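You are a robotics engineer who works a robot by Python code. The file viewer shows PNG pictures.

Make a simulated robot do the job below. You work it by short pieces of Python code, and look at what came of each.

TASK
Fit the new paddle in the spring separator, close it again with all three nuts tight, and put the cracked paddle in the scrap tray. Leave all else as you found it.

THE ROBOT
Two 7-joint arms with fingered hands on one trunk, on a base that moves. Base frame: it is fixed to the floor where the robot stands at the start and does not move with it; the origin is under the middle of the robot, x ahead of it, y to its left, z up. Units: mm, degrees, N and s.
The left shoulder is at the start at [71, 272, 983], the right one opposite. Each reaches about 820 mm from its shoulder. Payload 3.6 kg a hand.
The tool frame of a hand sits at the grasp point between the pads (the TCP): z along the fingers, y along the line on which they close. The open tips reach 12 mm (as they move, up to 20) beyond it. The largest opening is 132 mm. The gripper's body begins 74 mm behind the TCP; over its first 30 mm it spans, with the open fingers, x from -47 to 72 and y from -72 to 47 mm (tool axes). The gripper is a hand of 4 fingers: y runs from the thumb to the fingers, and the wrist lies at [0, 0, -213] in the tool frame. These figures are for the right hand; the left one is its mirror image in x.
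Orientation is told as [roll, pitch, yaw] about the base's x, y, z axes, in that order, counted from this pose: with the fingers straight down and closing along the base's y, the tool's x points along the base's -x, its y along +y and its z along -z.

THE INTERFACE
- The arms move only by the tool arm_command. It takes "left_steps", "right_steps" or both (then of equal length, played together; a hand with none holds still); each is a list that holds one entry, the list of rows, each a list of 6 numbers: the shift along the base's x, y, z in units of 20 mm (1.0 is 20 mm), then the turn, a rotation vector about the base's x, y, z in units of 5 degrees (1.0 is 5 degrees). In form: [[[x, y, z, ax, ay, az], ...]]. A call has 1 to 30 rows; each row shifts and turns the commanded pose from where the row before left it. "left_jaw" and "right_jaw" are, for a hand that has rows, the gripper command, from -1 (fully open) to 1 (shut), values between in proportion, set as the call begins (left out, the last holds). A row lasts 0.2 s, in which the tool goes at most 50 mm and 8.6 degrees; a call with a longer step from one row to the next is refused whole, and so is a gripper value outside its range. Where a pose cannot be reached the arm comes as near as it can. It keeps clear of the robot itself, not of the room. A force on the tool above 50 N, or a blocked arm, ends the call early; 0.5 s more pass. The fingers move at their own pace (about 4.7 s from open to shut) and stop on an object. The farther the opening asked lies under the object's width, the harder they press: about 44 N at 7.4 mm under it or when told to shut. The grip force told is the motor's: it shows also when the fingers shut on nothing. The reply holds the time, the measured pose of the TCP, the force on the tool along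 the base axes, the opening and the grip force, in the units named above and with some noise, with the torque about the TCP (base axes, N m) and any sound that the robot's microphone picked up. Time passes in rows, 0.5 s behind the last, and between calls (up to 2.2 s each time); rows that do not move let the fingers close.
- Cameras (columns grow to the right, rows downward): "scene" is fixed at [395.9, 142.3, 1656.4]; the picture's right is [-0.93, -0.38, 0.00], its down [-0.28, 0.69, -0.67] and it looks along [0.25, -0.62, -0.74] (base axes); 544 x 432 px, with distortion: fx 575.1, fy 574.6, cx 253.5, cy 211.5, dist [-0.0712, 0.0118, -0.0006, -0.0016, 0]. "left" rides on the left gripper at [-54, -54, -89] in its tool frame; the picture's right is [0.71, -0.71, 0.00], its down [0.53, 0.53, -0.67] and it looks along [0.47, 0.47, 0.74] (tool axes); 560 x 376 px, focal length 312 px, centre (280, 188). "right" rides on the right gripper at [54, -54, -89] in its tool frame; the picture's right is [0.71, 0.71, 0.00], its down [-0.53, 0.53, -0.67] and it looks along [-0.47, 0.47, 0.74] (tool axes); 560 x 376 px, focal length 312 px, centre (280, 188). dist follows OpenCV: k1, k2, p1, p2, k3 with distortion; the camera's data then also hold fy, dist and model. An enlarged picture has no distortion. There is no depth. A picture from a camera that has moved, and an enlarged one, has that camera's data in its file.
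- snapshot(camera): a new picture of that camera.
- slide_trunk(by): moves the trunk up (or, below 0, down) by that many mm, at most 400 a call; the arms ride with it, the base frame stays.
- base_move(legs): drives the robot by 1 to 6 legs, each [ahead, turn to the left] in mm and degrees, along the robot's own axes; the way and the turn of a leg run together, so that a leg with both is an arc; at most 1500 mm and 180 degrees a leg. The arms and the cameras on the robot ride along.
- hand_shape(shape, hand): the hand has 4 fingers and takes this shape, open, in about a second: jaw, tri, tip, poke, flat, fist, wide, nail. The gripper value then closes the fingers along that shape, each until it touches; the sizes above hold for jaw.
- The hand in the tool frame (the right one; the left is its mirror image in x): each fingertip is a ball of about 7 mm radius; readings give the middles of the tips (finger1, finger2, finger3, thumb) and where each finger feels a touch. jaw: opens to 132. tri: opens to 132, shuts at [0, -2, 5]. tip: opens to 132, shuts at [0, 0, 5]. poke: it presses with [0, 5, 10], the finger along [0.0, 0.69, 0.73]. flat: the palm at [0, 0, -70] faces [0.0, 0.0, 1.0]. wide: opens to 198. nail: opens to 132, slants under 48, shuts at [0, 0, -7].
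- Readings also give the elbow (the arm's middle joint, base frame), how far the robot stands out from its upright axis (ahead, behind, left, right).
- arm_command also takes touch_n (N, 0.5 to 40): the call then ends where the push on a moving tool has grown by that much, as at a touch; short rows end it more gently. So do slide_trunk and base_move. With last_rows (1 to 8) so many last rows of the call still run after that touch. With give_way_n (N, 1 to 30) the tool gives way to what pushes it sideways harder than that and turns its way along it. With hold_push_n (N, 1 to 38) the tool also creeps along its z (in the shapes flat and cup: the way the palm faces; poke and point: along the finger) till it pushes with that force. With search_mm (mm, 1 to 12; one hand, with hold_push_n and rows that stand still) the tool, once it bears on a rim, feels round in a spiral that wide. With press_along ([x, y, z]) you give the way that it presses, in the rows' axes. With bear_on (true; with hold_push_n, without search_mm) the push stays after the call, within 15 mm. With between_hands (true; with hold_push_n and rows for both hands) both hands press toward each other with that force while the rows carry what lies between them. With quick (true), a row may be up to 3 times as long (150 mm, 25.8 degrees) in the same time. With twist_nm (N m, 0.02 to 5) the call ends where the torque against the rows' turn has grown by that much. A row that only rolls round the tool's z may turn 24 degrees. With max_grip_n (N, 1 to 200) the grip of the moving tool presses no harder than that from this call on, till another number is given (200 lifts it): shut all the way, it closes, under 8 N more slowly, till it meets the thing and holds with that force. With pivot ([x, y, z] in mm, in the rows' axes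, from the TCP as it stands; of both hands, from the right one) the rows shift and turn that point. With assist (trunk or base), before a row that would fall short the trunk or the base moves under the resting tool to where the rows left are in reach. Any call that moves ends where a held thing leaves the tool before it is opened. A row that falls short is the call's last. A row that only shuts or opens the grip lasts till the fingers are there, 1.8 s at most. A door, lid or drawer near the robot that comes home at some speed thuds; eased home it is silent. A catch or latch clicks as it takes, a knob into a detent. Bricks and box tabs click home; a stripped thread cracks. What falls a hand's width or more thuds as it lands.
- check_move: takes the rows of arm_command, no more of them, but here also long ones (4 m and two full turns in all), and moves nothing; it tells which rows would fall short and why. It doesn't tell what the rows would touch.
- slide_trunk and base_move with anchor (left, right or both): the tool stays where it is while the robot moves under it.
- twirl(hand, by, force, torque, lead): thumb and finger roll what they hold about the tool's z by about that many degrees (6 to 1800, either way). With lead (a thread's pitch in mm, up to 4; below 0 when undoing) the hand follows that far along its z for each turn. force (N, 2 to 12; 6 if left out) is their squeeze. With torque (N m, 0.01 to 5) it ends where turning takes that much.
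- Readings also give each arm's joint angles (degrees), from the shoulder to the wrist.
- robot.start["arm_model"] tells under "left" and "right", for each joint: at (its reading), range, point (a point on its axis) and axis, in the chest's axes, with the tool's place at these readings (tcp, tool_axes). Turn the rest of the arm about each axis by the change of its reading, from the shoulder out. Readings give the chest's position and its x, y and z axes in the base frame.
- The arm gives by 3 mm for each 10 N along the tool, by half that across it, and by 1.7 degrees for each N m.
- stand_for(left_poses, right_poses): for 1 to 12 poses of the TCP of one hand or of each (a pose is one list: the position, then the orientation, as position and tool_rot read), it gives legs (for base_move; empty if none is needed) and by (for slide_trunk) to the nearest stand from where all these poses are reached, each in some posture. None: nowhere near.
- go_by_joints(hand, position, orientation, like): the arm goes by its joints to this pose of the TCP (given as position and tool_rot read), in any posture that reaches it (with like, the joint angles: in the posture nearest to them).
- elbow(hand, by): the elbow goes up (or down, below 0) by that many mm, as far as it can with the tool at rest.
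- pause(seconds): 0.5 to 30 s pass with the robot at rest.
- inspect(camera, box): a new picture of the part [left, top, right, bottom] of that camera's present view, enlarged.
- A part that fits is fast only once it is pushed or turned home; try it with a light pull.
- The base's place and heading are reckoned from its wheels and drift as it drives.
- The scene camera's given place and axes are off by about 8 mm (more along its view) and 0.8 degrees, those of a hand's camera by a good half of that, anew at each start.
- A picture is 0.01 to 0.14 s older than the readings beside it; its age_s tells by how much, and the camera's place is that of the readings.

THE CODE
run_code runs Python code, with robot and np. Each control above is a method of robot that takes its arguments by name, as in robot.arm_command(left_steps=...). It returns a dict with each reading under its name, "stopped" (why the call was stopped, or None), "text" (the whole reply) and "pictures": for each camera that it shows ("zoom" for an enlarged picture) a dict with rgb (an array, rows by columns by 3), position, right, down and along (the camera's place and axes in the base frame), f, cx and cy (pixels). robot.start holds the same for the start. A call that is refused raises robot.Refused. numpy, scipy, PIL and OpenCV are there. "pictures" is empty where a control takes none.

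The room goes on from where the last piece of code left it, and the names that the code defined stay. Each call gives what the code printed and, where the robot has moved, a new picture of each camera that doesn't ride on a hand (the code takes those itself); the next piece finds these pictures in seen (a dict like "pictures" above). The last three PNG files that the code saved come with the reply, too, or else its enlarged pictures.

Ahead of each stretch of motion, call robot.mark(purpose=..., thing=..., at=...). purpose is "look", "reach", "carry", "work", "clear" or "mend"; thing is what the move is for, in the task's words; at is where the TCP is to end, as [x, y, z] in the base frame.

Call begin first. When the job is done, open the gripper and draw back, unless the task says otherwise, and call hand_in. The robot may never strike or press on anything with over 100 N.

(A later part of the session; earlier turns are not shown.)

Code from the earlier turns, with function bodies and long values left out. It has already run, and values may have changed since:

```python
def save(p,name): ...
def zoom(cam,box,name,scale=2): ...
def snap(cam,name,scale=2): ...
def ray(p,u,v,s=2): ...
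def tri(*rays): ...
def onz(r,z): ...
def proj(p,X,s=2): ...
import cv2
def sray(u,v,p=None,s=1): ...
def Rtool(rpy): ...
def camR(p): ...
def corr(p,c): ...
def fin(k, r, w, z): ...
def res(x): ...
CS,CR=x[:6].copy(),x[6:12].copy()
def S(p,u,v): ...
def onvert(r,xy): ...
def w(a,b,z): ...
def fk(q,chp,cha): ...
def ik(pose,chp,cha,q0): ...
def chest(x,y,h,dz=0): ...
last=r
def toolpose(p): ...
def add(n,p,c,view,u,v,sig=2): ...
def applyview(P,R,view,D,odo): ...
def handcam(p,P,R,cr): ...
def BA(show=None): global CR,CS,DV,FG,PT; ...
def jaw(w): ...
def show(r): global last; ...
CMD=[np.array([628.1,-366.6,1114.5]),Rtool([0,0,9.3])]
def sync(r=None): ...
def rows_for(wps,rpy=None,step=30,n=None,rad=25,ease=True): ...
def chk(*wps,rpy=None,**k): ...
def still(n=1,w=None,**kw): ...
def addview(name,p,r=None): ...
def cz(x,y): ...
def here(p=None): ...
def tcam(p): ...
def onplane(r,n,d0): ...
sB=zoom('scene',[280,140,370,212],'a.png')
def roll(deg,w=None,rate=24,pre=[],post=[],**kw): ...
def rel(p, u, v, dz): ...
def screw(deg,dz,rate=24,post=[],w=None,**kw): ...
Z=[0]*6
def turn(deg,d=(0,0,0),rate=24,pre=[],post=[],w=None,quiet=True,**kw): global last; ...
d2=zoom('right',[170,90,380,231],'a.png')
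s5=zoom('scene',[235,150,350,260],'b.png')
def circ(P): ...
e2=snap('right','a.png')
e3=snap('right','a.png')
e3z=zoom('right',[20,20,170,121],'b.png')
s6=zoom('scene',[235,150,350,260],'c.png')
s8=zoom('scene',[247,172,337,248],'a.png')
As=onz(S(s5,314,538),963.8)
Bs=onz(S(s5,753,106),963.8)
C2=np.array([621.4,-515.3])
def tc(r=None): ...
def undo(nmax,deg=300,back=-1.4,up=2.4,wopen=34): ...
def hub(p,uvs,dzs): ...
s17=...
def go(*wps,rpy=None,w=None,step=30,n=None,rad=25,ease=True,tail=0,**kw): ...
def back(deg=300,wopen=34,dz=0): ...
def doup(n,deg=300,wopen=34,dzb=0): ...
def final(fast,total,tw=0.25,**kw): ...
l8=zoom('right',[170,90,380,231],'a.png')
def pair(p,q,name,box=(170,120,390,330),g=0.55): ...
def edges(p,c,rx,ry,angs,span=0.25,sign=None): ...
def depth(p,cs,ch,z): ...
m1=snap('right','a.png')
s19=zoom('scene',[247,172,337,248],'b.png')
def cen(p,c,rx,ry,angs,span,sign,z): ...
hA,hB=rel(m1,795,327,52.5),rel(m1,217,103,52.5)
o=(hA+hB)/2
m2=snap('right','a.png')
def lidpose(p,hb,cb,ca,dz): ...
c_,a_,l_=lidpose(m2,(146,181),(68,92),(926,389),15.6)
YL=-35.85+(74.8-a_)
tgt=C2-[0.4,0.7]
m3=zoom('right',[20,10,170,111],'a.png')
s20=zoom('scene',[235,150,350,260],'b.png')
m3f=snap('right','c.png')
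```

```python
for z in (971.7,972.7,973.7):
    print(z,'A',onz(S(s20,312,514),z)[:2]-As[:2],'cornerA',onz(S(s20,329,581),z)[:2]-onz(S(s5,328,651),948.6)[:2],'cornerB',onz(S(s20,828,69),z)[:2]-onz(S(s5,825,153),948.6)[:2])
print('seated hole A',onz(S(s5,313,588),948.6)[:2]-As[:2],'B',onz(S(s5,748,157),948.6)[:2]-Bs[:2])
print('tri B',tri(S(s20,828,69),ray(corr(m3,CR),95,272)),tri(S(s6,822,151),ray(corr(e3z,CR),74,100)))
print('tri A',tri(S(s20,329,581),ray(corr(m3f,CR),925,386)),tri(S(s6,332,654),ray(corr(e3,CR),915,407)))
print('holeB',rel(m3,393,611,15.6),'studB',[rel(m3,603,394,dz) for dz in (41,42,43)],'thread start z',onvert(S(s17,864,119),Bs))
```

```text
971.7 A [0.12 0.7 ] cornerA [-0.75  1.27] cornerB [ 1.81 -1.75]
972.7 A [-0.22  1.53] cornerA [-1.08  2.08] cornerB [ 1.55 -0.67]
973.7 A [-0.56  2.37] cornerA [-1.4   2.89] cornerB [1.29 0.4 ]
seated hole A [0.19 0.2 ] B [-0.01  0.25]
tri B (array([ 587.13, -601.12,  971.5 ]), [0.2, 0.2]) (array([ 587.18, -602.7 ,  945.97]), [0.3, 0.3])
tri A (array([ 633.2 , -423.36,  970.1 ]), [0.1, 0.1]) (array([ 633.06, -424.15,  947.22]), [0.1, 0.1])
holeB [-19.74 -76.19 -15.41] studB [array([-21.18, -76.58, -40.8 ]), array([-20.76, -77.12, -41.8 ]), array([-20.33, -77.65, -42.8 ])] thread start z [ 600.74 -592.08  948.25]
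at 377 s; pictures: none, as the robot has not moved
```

```python
p0=CMD[0].copy()
r=go(p0+[-0.6,-0.5,-1.5],p0+[-0.6,-0.5,-27],rpy=[0,0,YL-0.7],n=12,rad=0.7,ease=False,touch_n=5)
m4=zoom('right',[20,20,170,121],'a.png'); print(here(m4))
s21=zoom('scene',[235,150,350,260],'b.png')
```

```text
stop: stopped in row 12 (right hand): the force on the tool changed by as much as was asked; the commanded pose now lies on the row's line, as far along as the tool got | t 380.5 pos [619.1, -516.7, 964.4] rot [0.0, -0.2, -39.3] F [0.5, -2.2, 0.2] T [0.06, -0.07, 0.02] open 30.9 grip 16.0
    right_fingertips: [[21.4, 0.4, 3.8], [-0.6, 22.2, 3.7], [-20.5, 0.1, 4.5], [0.7, -20.3, 3.9]] | right_touch: [[16.7, 0.4, 4.4], [-0.2, 18.1, 4.1], [-16.4, 0.4, 5.5], [-1.1, -15.2, 4.6]] | right_joint angles: [56.4, 137.5, -46.9, 101.0, -53.0, 93.3, 130.7] | right joints allow a turn about the tool's z of: [50.0, -310.0] | chest position: [288.4, 20.8, 953.8] | stopped in row 12 (right hand): the force on the tool changed by as much as was asked; the commanded pose now lies on the row's line, as far along as the tool got
[ 619.67 -515.73  964.44]
at 380 s; pictures: scene, a.png, b.png
```

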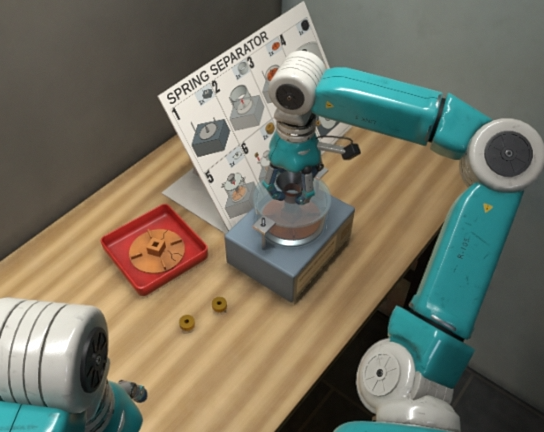

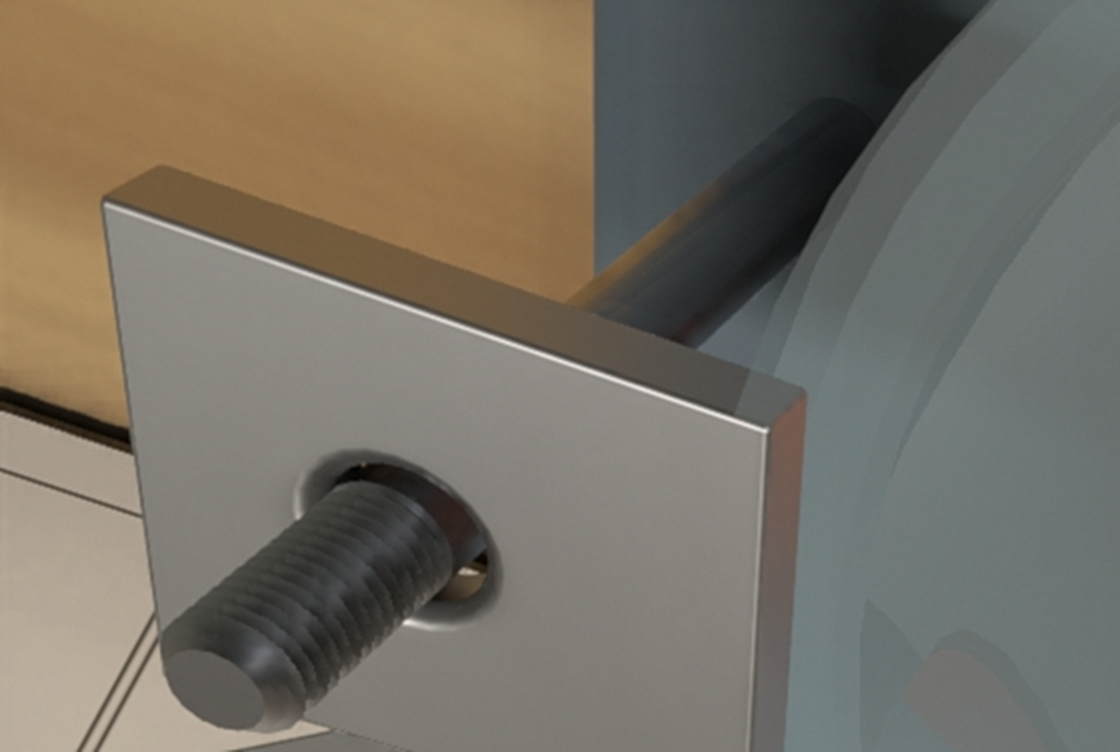

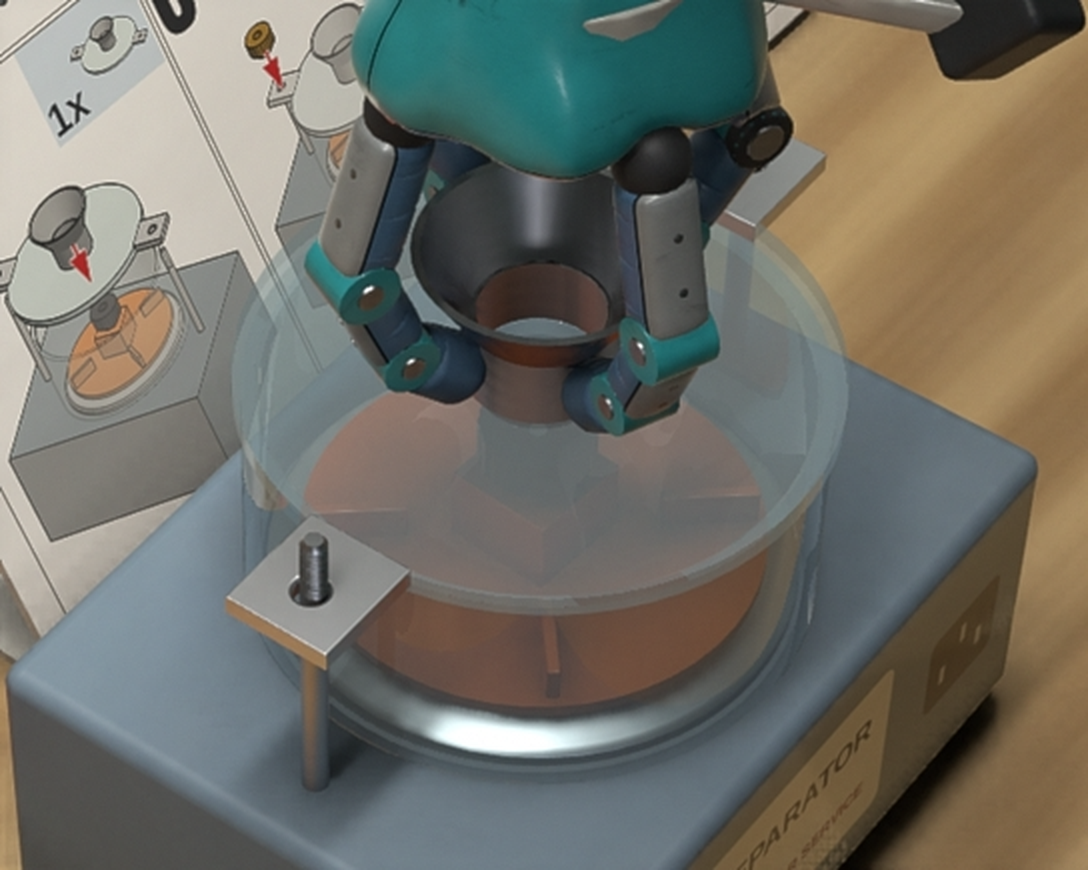

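```python
CMD[1]=Rtool([0,-0.1,-39.3])
robot.mark(purpose='clear',thing='lid of the spring separator',at=[620,-516,1005])
rows,Pe,Rt=rows_for([CMD[0]+[0.5,0,40]],n=3,ease=False)
r=show(robot.arm_command(right_steps=[[Z]+rows],right_jaw=jaw(68))); CMD[0]=Pe
robot.mark(purpose='reach',thing='far lid nut',at=[725.5,-298.7,815.5])
go([626,-503,1025],[725.5,-298.7,1005],[725.5,-298.7,834],rpy=[0,0,118],n=26,rad=45,w=35)
n1=zoom('right',[170,60,380,201],'a.png'); print(here(n1))
```

```text
stop: None | t 382.7 pos [621.1, -514.6, 1004.6] rot [-0.1, -0.2, -39.3] F [0.4, 0.0, 0.1] T [0.01, 0.0, -0.02] open 67.8 grip 0.0
    right_fingertips: [[40.5, 0.4, 5.3], [0.2, 39.9, 5.8], [-39.4, -0.2, 4.8], [0.7, -39.3, 4.9]] | right_joint angles: [53.9, 136.3, -38.9, 94.8, -52.2, 100.8, 130.6] | right joints allow a turn about the tool's z of: [50.0, -310.0] | chest position: [288.3, 21.0, 953.8]
stop: None | t 388.2 pos [726.2, -299.5, 835.0] rot [-0.3, 0.0, 118.0] F [-0.8, 0.1, 0.4] T [0.0, 0.02, -0.02] open 35.1 grip 0.1
    right_fingertips: [[23.5, 0.1, 4.4], [-0.1, 23.7, 5.1], [-24.1, 0.6, 4.9], [0.2, -24.1, 5.3]] | right_joint angles: [-27.7, 132.7, 33.8, 109.5, -57.6, 69.0, 12.4] | right joints allow a turn about the tool's z of: [170.0, -190.0] | chest position: [288.5, 21.0, 953.6]
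[ 725.24 -298.88  834.72]
at 388 s; pictures: scene, a.png
```

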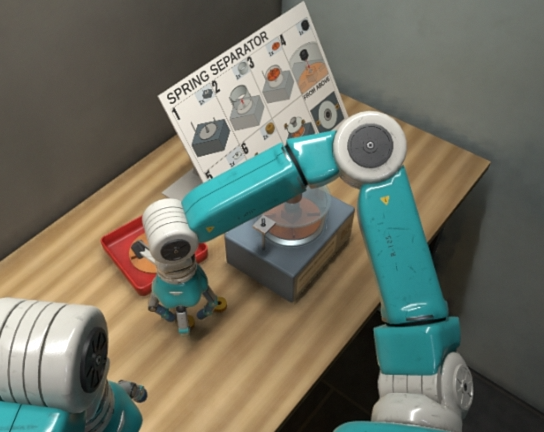

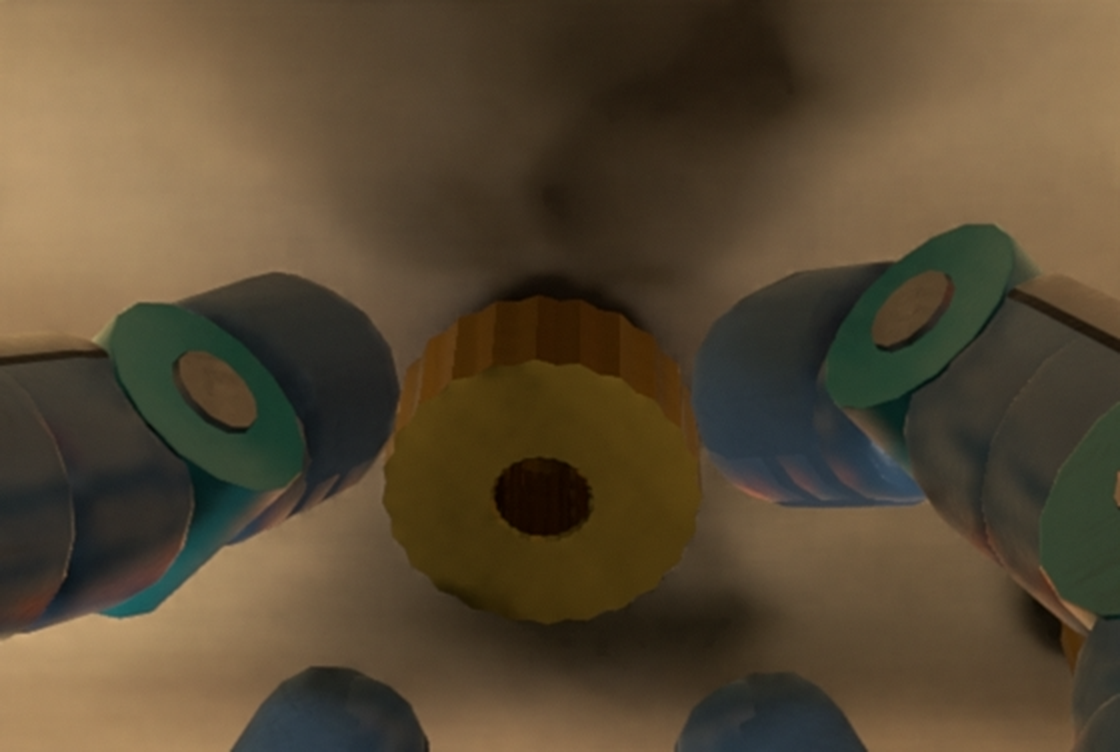

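```python
o=rel(n1,543,496,19.7); print(o)
go(CMD[0]+[0.5*o[0],0.5*o[1],-19],n=4)
still(2,w=0,max_grip_n=16); print(tc()); print(here())
SB=np.array([600.6,-592.0]); tgt=SB-(Rtool([0,0,235])@tc()[0])[:2]; print(tgt)
p0=CMD[0].copy()
chk([p0[0],p0[1],1012],[*tgt,1014],[*tgt,984],rpy=[0,0,235],n=24,rad=40)
chk([p0[0],p0[1],930],[668,-440,1012],[*tgt,1014],[*tgt,984],rpy=[0,0,235],n=24,rad=40)
chk([p0[0],p0[1],930],[668,-440,1012],[*tgt,1014],[*tgt,984],rpy=[0,0,235],n=30,rad=40)
```

```text
[ -0.95   1.05 -19.7 ]
stop: None | t 389.4 pos [726.8, -298.7, 814.6] rot [-0.3, 0.0, 117.9] F [0.9, -0.4, 0.5] T [-0.02, -0.04, 0.0] open 35.1 grip 0.0
    right_fingertips: [[23.5, 0.1, 4.4], [-0.1, 23.7, 5.1], [-24.1, 0.6, 4.9], [0.2, -24.1, 5.3]] | right_joint angles: [-30.9, 133.1, 34.4, 110.1, -59.0, 66.3, 13.2] | right joints allow a turn about the tool's z of: [170.0, -190.0] | chest position: [288.8, 20.9, 952.9]
stop: None | t 390.7 pos [726.7, -298.5, 814.8] rot [-0.3, 0.0, 117.9] F [0.0, -0.7, -0.4] T [-0.02, -0.03, -0.01] open 22.5 grip 11.5
    right_mean force: [-0.02, 0.06, 0.4] | right_fingertips: [[16.6, 0.4, 4.6], [-0.1, 16.8, 5.0], [-17.2, -0.7, 5.0], [0.6, -16.6, 5.3]] | right_touch: [[13.6, 0.1, 4.9], [-0.2, 12.9, 4.5], [-13.5, 0.3, 6.0], [0.2, -12.8, 4.7]] | right_joint angles: [-30.8, 133.1, 34.4, 110.1, -59.0, 66.2, 13.2] | right joints allow a turn about the tool's z of: [170.0, -190.0] | chest position: [288.7, 21.0, 952.9]
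(array([-0.12,  0.07,  0.  ]), array([-0.12,  0.08, -0.  ]))
[ 726.43 -298.46  815.47]
[ 600.61 -591.85]
every row is in reach
right fingertips at the last pose, as now bent (base frame): [[610.0, -577.0, 979.0], [614.0, -601.0, 979.0], [591.0, -605.0, 979.0], [586.0, -582.0, 979.0]]
every row is in reach
right fingertips at the last pose, as now bent (base frame): [[610.0, -578.0, 979.0], [614.0, -601.0, 979.0], [591.0, -605.0, 979.0], [586.0, -582.0, 979.0]]
every row is in reach
right fingertips at the last pose, as now bent (base frame): [[610.0, -577.0, 979.0], [614.0, -601.0, 979.0], [591.0, -605.0, 979.0], [586.0, -582.0, 979.0]]
at 391 s; pictures: scene
```

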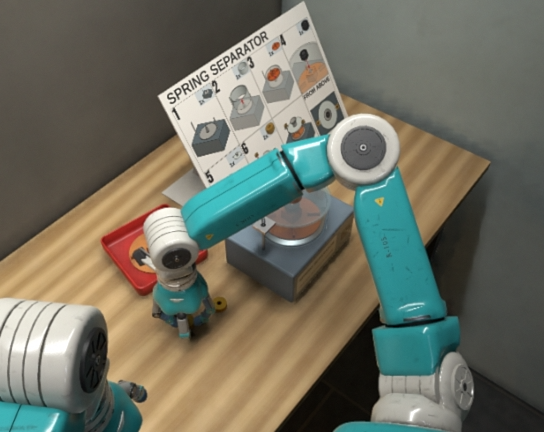

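```python
robot.mark(purpose='carry',thing='far lid nut',at=[*tgt,968])
go([p0[0],p0[1],930],[668,-440,1012],[*tgt,1014],[*tgt,984],rpy=[0,0,235],n=24,rad=40)
n2=zoom('right',[170,60,380,201],'a.png'); print(here(n2))
s22=zoom('scene',[280,140,370,212],'b.png')
```

```text
stop: None | t 397.5 pos [600.2, -591.0, 983.4] rot [-0.2, -0.2, -125.1] F [0.6, -0.1, 0.3] T [-0.01, 0.04, -0.04] open 22.5 grip 11.1
    right_fingertips: [[16.6, 0.4, 4.6], [0.2, 18.4, 4.7], [-17.2, -0.7, 5.0], [0.6, -16.6, 5.3]] | right_touch: [[13.0, 0.2, 5.2], [-0.7, 14.5, 4.8], [-13.1, 0.3, 5.1], [0.1, -12.6, 5.3]] | right_joint angles: [65.3, 134.8, -55.0, 86.5, -59.6, 102.2, -156.2] | right joints allow a turn about the tool's z of: [340.0, -20.0] | chest position: [288.5, 20.9, 953.6]
[ 600.92 -590.99  983.65]
at 398 s; pictures: scene, a.png, b.png
```

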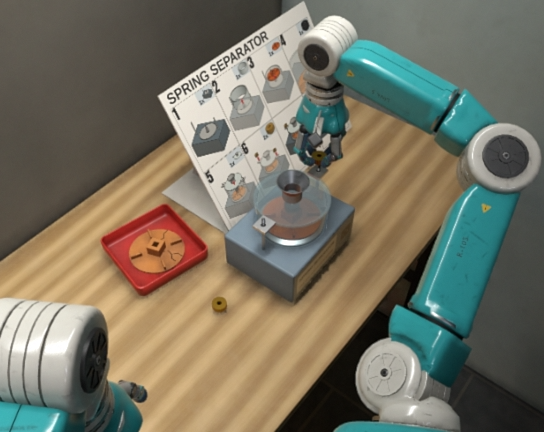

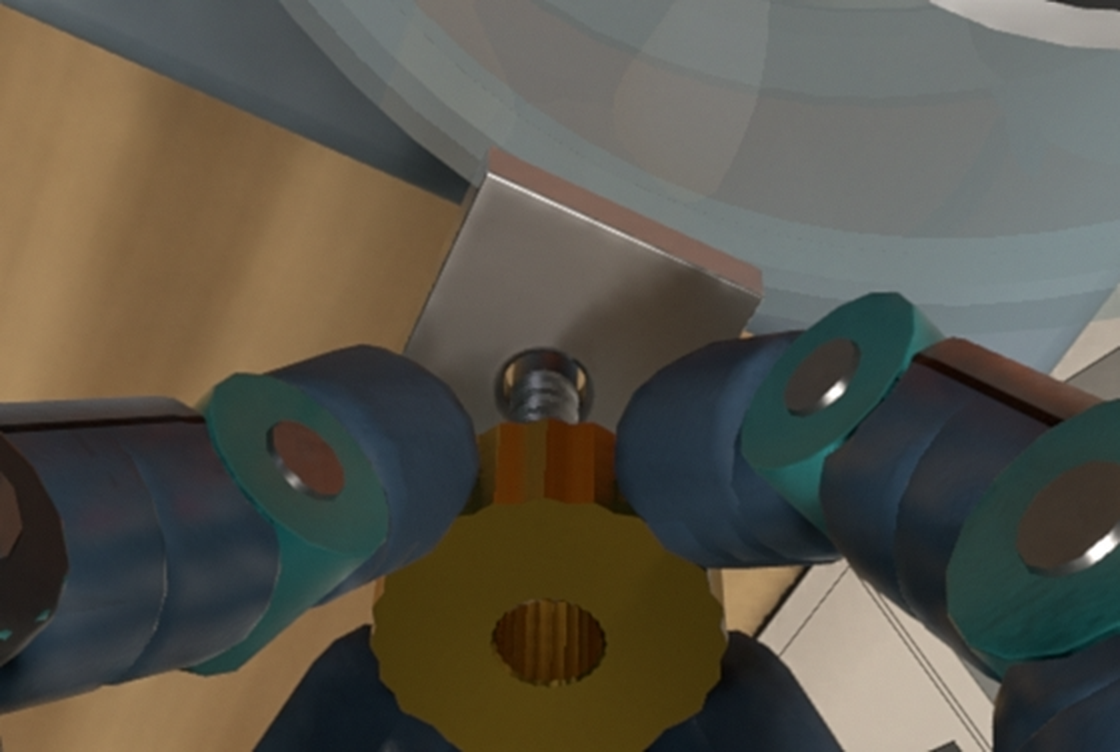

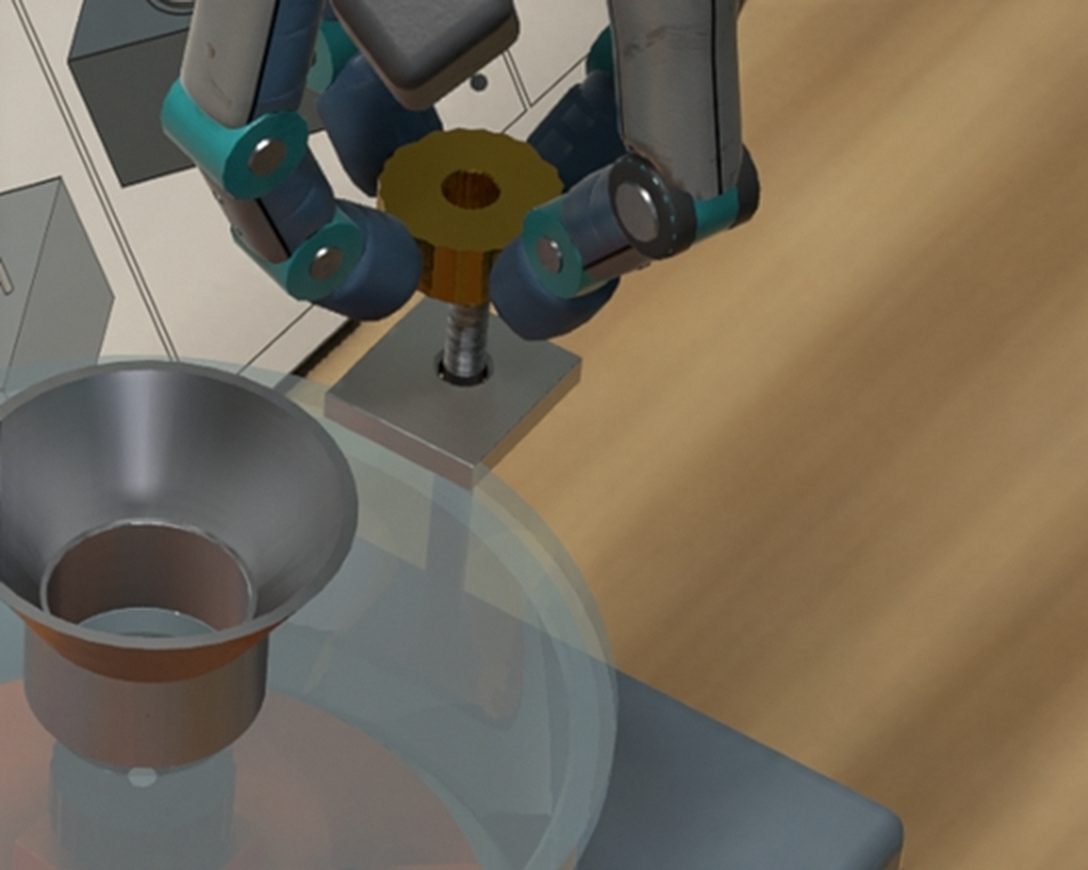

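```python
n_=onz(S(s22,471,189),983.0); sp=onz(S(sB,471,285),963.8); print(n_,sp)
print(rel(n2,549,642,0.5),rel(n2,545,396,983.5-948.4))
d=np.clip((sp-n_)[:2],-1.5,1.5)*0.5; print(d)
r=go(CMD[0]+[d[0],d[1],-2],CMD[0]+[d[0],d[1],-19],n=10,rad=1,ease=False,touch_n=3.5)
n3=zoom('right',[170,90,380,231],'a.png'); print(here(n3))
```

```text
[ 601.69 -590.5   983.  ] [ 600.69 -591.66  963.8 ]
[ 0.52 -0.72 -0.5 ] [ -0.73  -1.35 -35.1 ]
[-0.5  -0.58]
stop: stopped in row 10 (right hand): the force on the tool changed by as much as was asked; the commanded pose now lies on the row's line, as far along as the tool got | t 400.2 pos [600.0, -592.4, 967.6] rot [-0.4, -0.2, -125.2] F [-1.7, -0.1, 2.0] T [-0.04, 0.01, -0.02] open 22.8 grip 14.1
    right_fingertips: [[15.7, -0.4, 5.5], [0.9, 16.4, 4.7], [-17.2, -0.7, 5.0], [0.1, -16.4, 4.2]] | right_touch: [[12.9, -0.3, 4.8], [-1.1, 13.1, 5.1], [-13.0, 0.1, 5.5], [0.0, -13.2, 3.6]] | right_joint angles: [65.7, 135.5, -58.0, 88.8, -59.3, 99.2, -156.2] | right joints allow a turn about the tool's z of: [340.0, -20.0] | chest position: [288.1, 21.0, 953.6] | stopped in row 10 (right hand): the force on the tool changed by as much as was asked; the commanded pose now lies on the row's line, as far along as the tool got
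[ 599.32 -592.49  968.02]
at 400 s; pictures: scene, a.png
```

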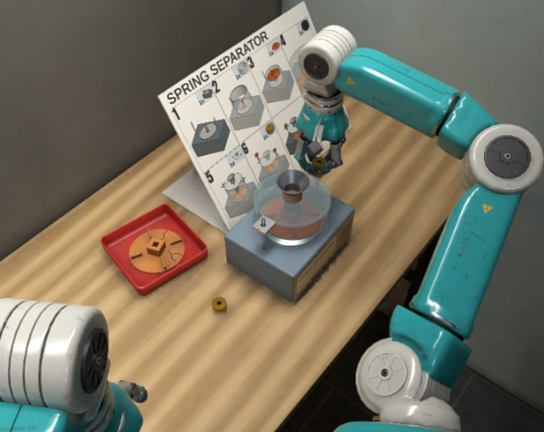

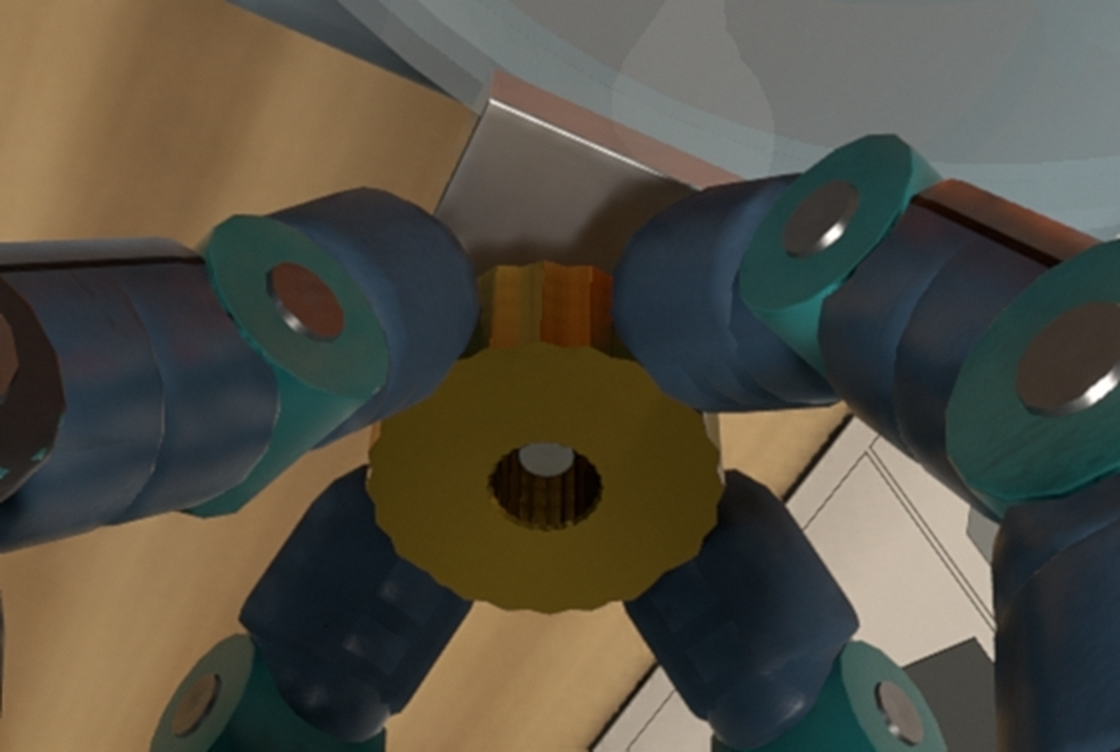

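```python
robot.mark(purpose='work',thing='far lid nut',at=[600.5,-592,964])
r=turn(-310,(0,0,-0.9),rate=20,post=[Z]*2,twist_nm=0.25)
if not r['stopped']: print(doup(3,deg=310,wopen=33,dzb=0.3))
n4=zoom('right',[170,90,380,231],'a.png'); print(toolpose(n4)[0])
```

```text
-310 stop: None t 404.3 [599.1, -592.1, 967.3] [0.0, -0.2, -75.6] F [-0.05, -3.91, 1.79] T [-0.03, 0.0, 0.02] o 23.3 g 15.9 j [90.2, 148.1] [[12.9, 0.6, 3.8], [-0.2, 13.2, 4.8], [-13.0, 0.1, 5.4], [0.6, -12.7, 4.2]] []
310 stop: None t 408.4 [599.2, -592.3, 966.8] [0.1, -0.1, -125.0] F [-0.4, -0.7, 0.2] T [-0.02, 0.0, 0.0] o 33.5 g 0.1 j [107.7, -151.9] None []
-310 stop: None t 412.9 [600.8, -592.4, 964.1] [-0.2, -0.3, -75.0] F [1.47, -1.48, 0.73] T [-0.02, -0.05, -0.01] o 23.6 g 15.7 j [89.7, 147.4] [[13.2, 0.3, 4.2], [-0.1, 13.3, 4.8], [-13.5, -0.4, 4.6], [0.3, -12.8, 4.5]] []
310 stop: None t 417.0 [601.2, -592.8, 965.1] [0.1, -0.1, -125.0] F [0.0, -0.4, -0.7] T [0.03, -0.02, -0.02] o 32.0 g 0.0 j [107.6, -151.5] None []
-310 stop: None t 421.1 [600.2, -592.7, 963.6] [-0.1, -0.2, -75.5] F [-1.93, -2.73, 0.38] T [-0.01, -0.01, 0.02] o 21.8 g 15.7 j [89.6, 148.1] [[13.3, 0.0, 4.9], [0.3, 12.6, 5.0], [-12.7, -0.2, 5.2], [0.4, -12.8, 5.3]] []
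310 stop: None t 425.4 [599.9, -591.3, 963.3] [-0.1, -0.1, -124.9] F [-1.5, 0.1, 0.3] T [0.01, -0.02, -0.02] o 31.2 g 0.1 j [106.9, -151.7] None []
-310 stop: None t 429.9 [599.4, -591.2, 961.3] [-0.5, -0.1, -75.2] F [-5.31, 1.94, 0.32] T [0.01, -0.04, 0.06] o 20.1 g 16.0 j [89.6, 147.9] [[12.3, 0.4, 3.5], [0.4, 14.6, 7.1], [-15.0, 0.6, 5.7], [-1.1, -11.0, 5.2]] []
None
[ 598.26 -592.31  961.91]
at 430 s; pictures: scene, a.png
```

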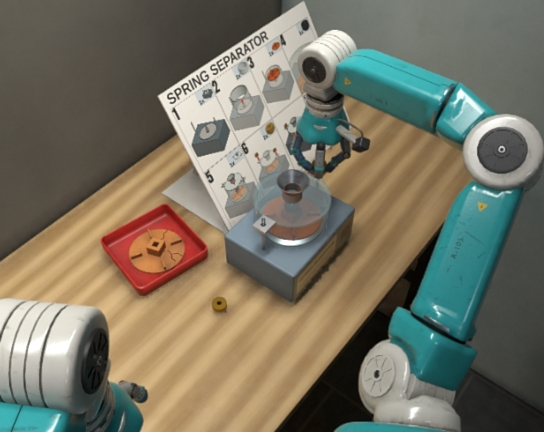

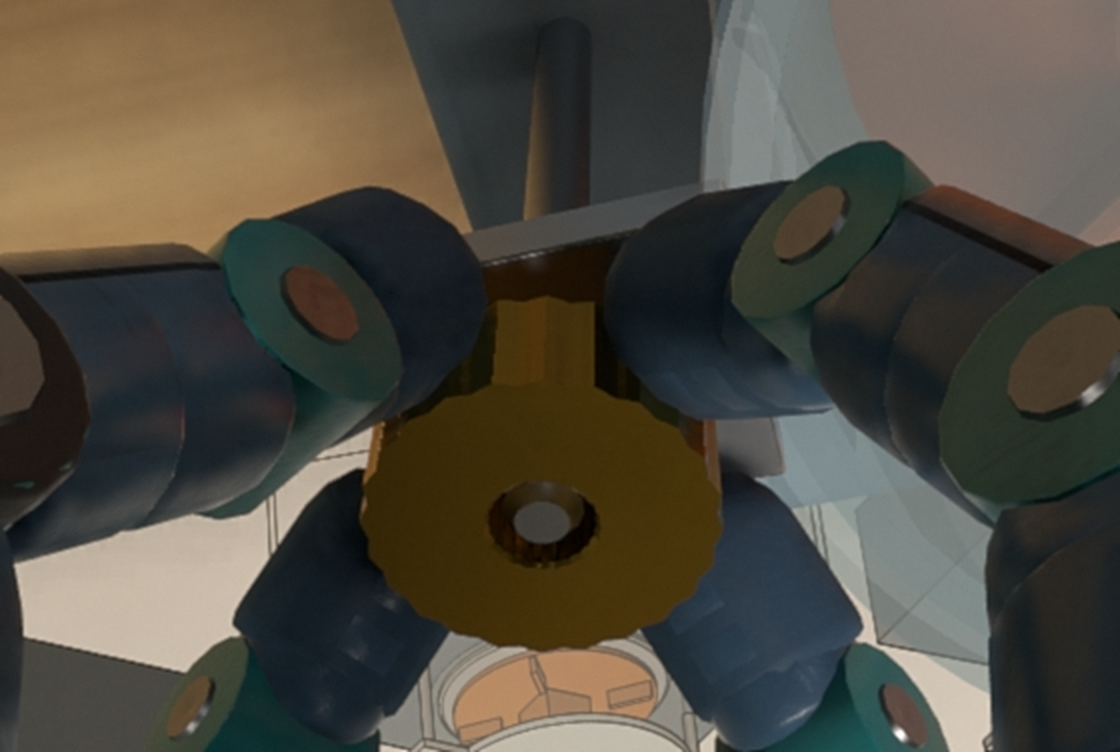

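```python
print(tc())
r=turn(310,(0.3,-0.2,0.6),rate=22.5,pre=[Z,[0.3/20,-0.1/20,2.2/20,0,0,0]],w=34,twist_nm=0.4)
n5=zoom('right',[170,90,380,231],'a.png'); print(toolpose(n5)[0])
s23=zoom('scene',[235,150,350,260],'b.png',1)
```

```text
(array([-1.05,  1.4 ,  0.  ]), array([ 1.62, -0.66, -0.01]))
310 stop: None t 435.2 [600.1, -592.3, 964.0] [0.0, -0.1, -125.1] F [-0.4, 0.1, -0.3] T [0.0, 0.01, -0.02] o 34.6 g 0.1 j [107.0, -151.7] None []
[ 599.74 -591.84  964.39]
at 435 s; pictures: scene, a.png, b.png
```

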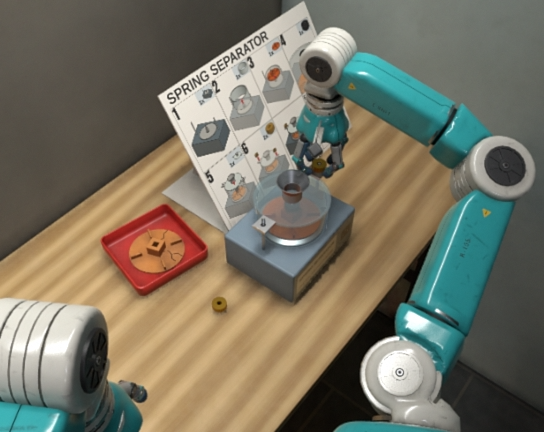

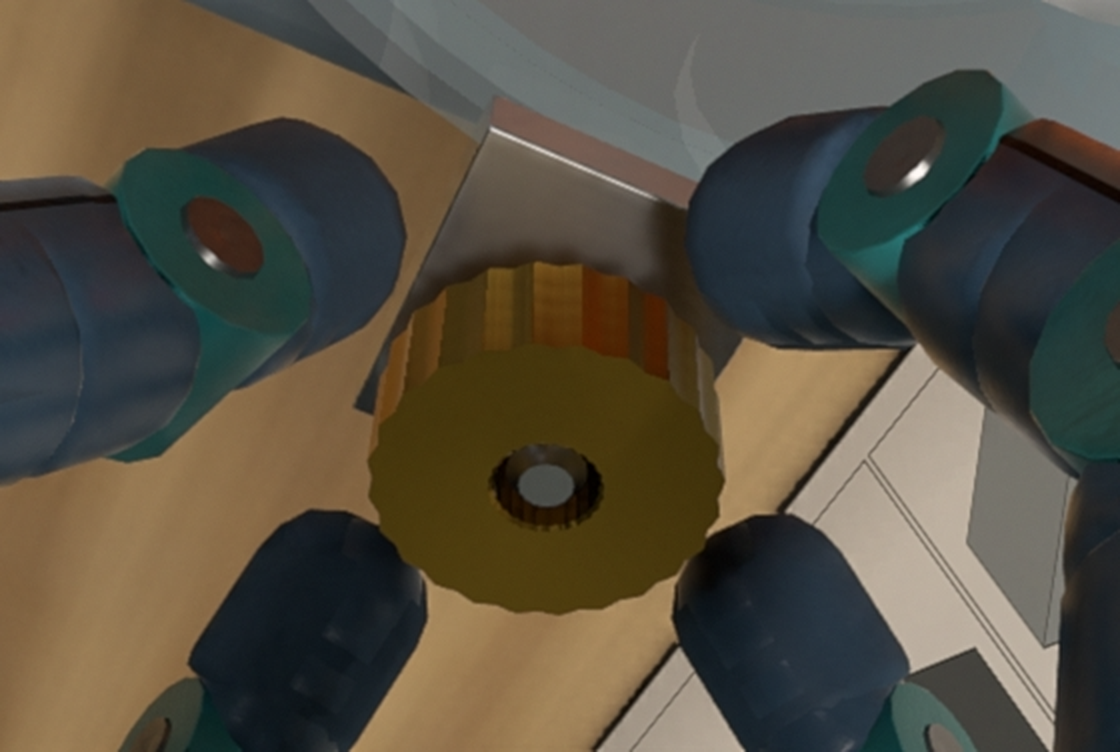

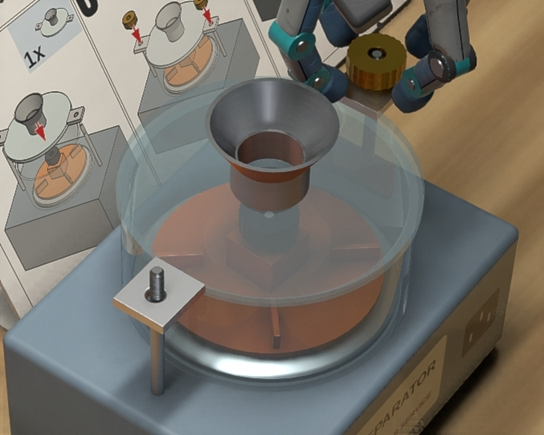

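```python
r=final(170,272,tw=0.28,max_grip_n=26)
n6=zoom('right',[170,90,380,231],'a.png'); print(toolpose(n6)[0])
s24=zoom('scene',[235,150,350,260],'b.png')
```

```text
-102 stop: None t 442.1 [600.3, -593.0, 963.0] [-0.3, 0.2, -37.2] F [-2.04, -0.93, 0.06] T [0.01, 0.01, 0.03] o 21.6 g 26.2 j [91.2, 111.1] [[12.8, -0.6, 5.8], [0.3, 13.3, 3.9], [-14.6, 0.2, 5.5], [-0.4, -13.1, 4.0]] []
[ 599.06 -592.23  962.59]
at 442 s; pictures: scene, a.png, b.png
```

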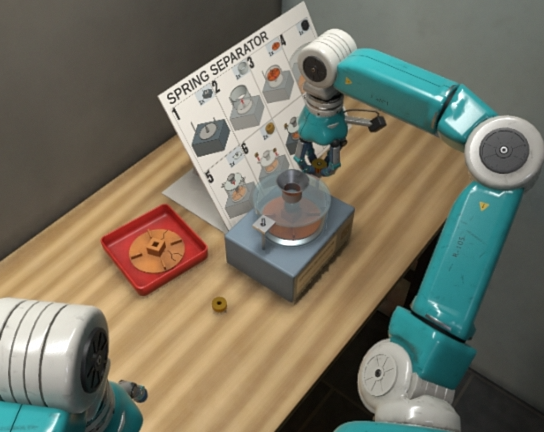

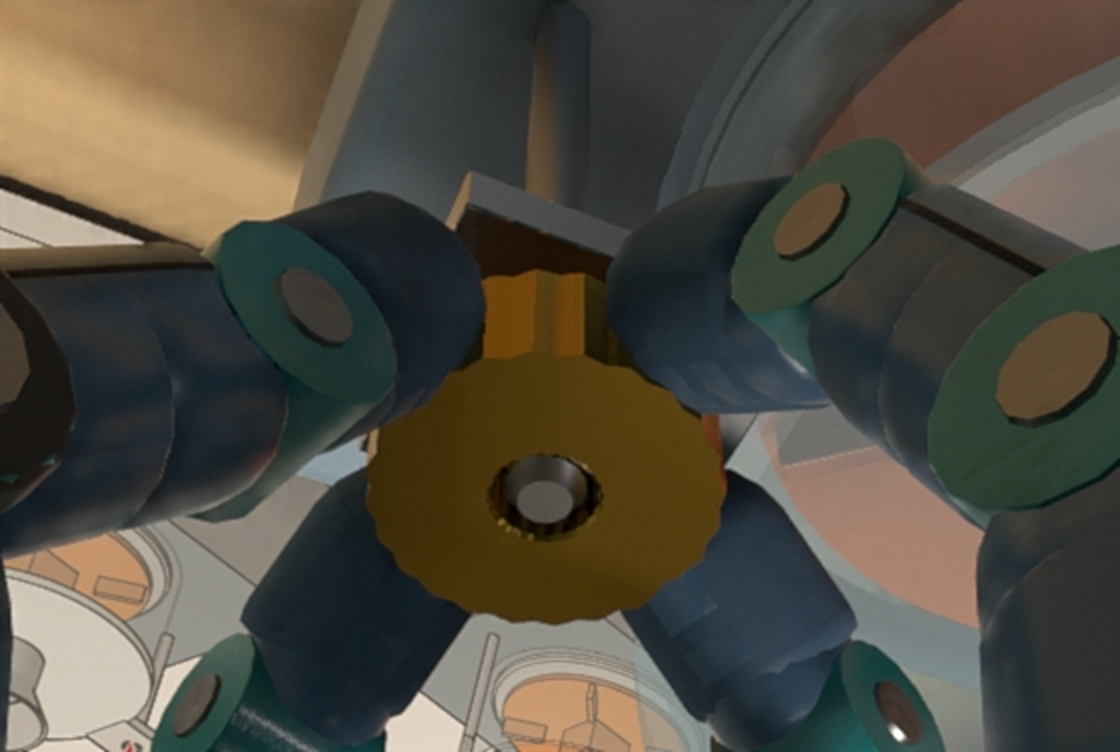

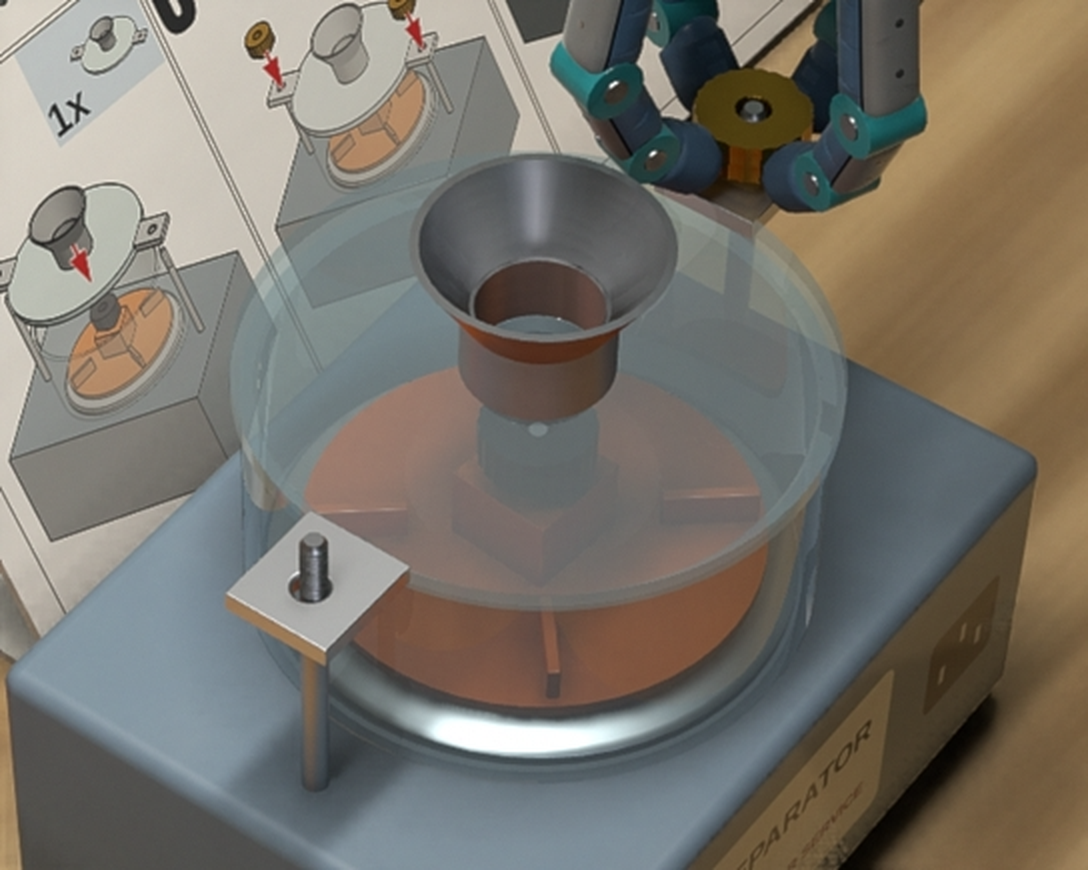

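```python
def shift(p,q,box):
    a,b=[x['rgb'].astype(np.float32).mean(2) for x in (p,q)]; l,t,r_,b_=box
    W=np.array([[1,0,l],[0,1,t]],np.float32)
    _,W=cv2.findTransformECC(a[t:b_,l:r_],b,W,cv2.MOTION_TRANSLATION,(3,200,1e-6),None,3); return (W[:,2]-[l,t])*2
print('tab A',shift(s23,s24,(108,285,150,330)),shift(s23,s24,(170,275,208,325)),'box',shift(s23,s24,(470,200,530,270)))
print('px/mm',proj(corr(s24,CS),[642,-438,949.6])-proj(corr(s24,CS),[642,-438,948.6]))
def depth2(p,cs,cn,z):
    t=tcam(p)
    a,ra=circ([onz(ray(t,*e),z) for e in edges(p,cs,28,22,np.arange(0,181,8),0.25,-1)])
    b,rb=circ([onz(ray(t,*e),z) for e in edges(p,cn,57,44,np.arange(150,391,6),0.12,1)])
    d=np.array([-1,1])/2**.5; cam=t['position']; tan=np.linalg.norm(b-cam[:2])/(z-cam[2])
    return round(-((a-b)@d)/tan,3),round(ra,2),round(rb,2)
print(depth2(d2,(544,488),(544,484),0),depth2(n5,(546,486),(546,487),0),depth2(n6,(544,502),(545,497),-0.6))
pair(s23,s24,'a.png',box=(90,240,240,360),g=1)
```

```text
tab A [-0.68 -2.82] [-0.89 -2.56] box [-1.01 -1.13]
px/mm [-0.01 -3.22]
(np.float64(-0.664), np.float64(2.05), np.float64(3.97)) (np.float64(0.221), np.float64(2.04), np.float64(4.07)) (np.float64(-0.581), np.float64(2.09), np.float64(4.06))
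at 442 s; pictures: a.png
```

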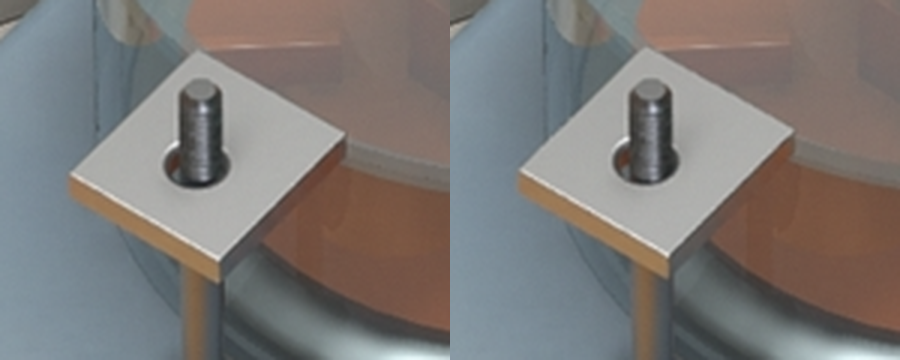

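```python
robot.mark(purpose='clear',thing='far lid nut',at=[600,-592.5,963])
still(1,w=34); here(); CMD[1]=Rtool(last['right_tool_rot'])
robot.mark(purpose='reach',thing='near lid nut',at=[689.7,-351.8,815.5])
go([600.3,-592.3,1020],[689.7,-351.8,1012],[689.7,-351.8,834],rpy=[0,0,118],n=26,rad=40)
o1=zoom('right',[170,60,380,201],'a.png'); print(here(o1))
```

```text
stop: None | t 443.2 pos [599.6, -592.3, 963.4] rot [-0.2, 0.2, -37.1] F [-0.8, 0.1, -0.2] T [0.01, -0.02, 0.02] open 34.9 grip 0.0
    right_mean force: [-1.22, -0.43, -0.77] | right_fingertips: [[24.0, -0.3, 4.6], [0.6, 23.2, 4.1], [-23.1, -0.6, 5.2], [0.3, -22.6, 4.6]] | right_joint angles: [51.5, 139.9, -55.1, 89.1, -51.2, 91.2, 111.1] | right joints allow a turn about the tool's z of: [70.0, -290.0] | chest position: [286.9, 21.0, 954.2]
stop: None | t 448.8 pos [689.6, -352.8, 833.5] rot [0.2, 0.0, 118.2] F [0.5, 0.4, 0.4] T [-0.01, 0.0, -0.03] open 34.9 grip 0.0
    right_fingertips: [[24.0, -0.3, 4.6], [0.6, 24.4, 5.2], [-23.7, 0.1, 4.9], [0.3, -22.6, 4.6]] | right_joint angles: [-4.2, 120.8, 13.1, 116.6, -63.1, 75.5, 10.1] | right joints allow a turn about the tool's z of: [180.0, -180.0] | chest position: [288.0, 21.1, 952.9]
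[ 689.5  -352.14  833.42]
at 449 s; pictures: scene, a.png
```

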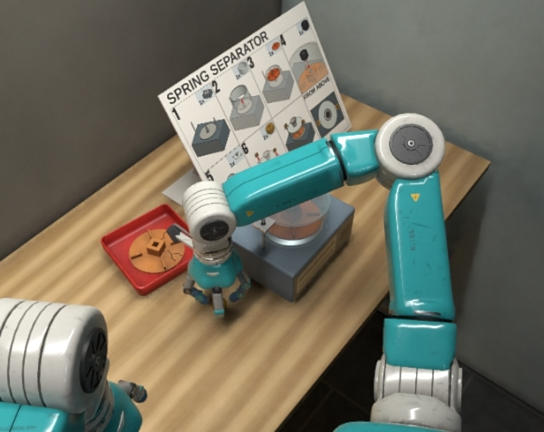

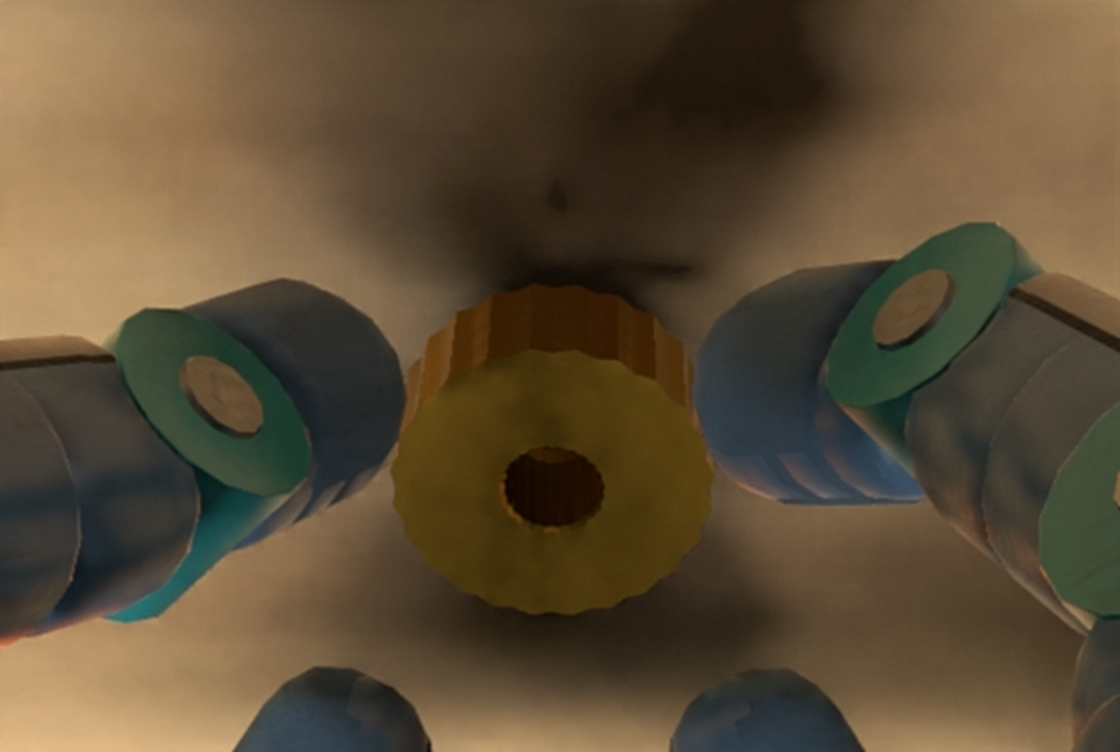

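```python
o=rel(o1,552,488,18.7); print(o)
go(CMD[0]+[0.5*o[0],0.5*o[1],-17.8],rpy=[0,0,118],n=4)
still(2,w=0,max_grip_n=16); print(tc()); print(here())
SA=np.array([642.7,-438.2]); tgt=SA-(Rtool([0,0,240])@tc()[0])[:2]; print(tgt)
p0=CMD[0].copy()
robot.mark(purpose='carry',thing='near lid nut',at=[*tgt,968])
if last['right_opening']>18:
    go([p0[0],p0[1],998],[*tgt,996],[*tgt,985],rpy=[0,0,240],n=21,rad=35)
    o2=zoom('right',[170,60,380,201],'a.png'); print(here(o2))
    s25=zoom('scene',[220,175,310,247],'b.png')
```

```text
[  0.11  -0.28 -18.7 ]
stop: None | t 449.9 pos [689.3, -352.7, 816.5] rot [0.1, -0.2, 118.0] F [-0.6, -1.1, -0.6] T [0.0, 0.03, 0.03] open 34.9 grip 0.1
    right_fingertips: [[24.0, -0.3, 4.6], [0.6, 24.4, 5.2], [-23.7, 0.1, 4.9], [0.3, -22.6, 4.6]] | right_joint angles: [-7.1, 121.6, 12.7, 117.4, -64.0, 71.9, 10.4] | right joints allow a turn about the tool's z of: [180.0, -180.0] | chest position: [287.9, 21.0, 952.9]
stop: None | t 451.3 pos [689.4, -352.8, 816.5] rot [0.1, -0.2, 118.0] F [0.2, 0.0, 0.4] T [-0.02, 0.0, 0.0] open 23.6 grip 10.9
    right_mean force: [-0.23, 0.05, 0.23] | right_fingertips: [[16.9, 0.4, 4.6], [0.3, 16.9, 4.9], [-17.4, 0.2, 4.6], [0.4, -17.8, 4.2]] | right_touch: [[12.8, 0.1, 5.0], [-0.1, 12.6, 6.2], [-13.1, 0.1, 4.5], [0.0, -14.3, 5.5]] | right_joint angles: [-7.1, 121.6, 12.7, 117.4, -64.0, 72.0, 10.4] | right joints allow a turn about the tool's z of: [180.0, -180.0] | chest position: [288.0, 21.0, 952.9]
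(array([-0.2 , -0.65,  0.  ]), array([ 0.48,  0.48, -0.  ]))
[ 689.2  -352.81  816.53]
[ 643.36 -438.35]
stop: None | t 456.8 pos [644.1, -436.6, 985.4] rot [0.1, -0.3, -120.3] F [0.1, 0.3, -0.7] T [0.0, 0.0, -0.02] open 22.7 grip 11.5
    right_fingertips: [[16.9, 0.4, 4.6], [0.3, 16.9, 4.9], [-16.8, 0.0, 4.3], [-0.2, -17.3, 4.0]] | right_touch: [[13.7, -0.1, 5.1], [-0.6, 12.2, 4.7], [-13.3, 0.5, 5.2], [-0.2, -14.3, 5.4]] | right_joint angles: [52.7, 128.9, -27.8, 105.1, -53.0, 100.5, -129.9] | right joints allow a turn about the tool's z of: [310.0, -40.0] | chest position: [287.9, 21.1, 952.5]
[ 643.78 -437.42  985.73]
at 457 s; pictures: scene, a.png, b.png
```

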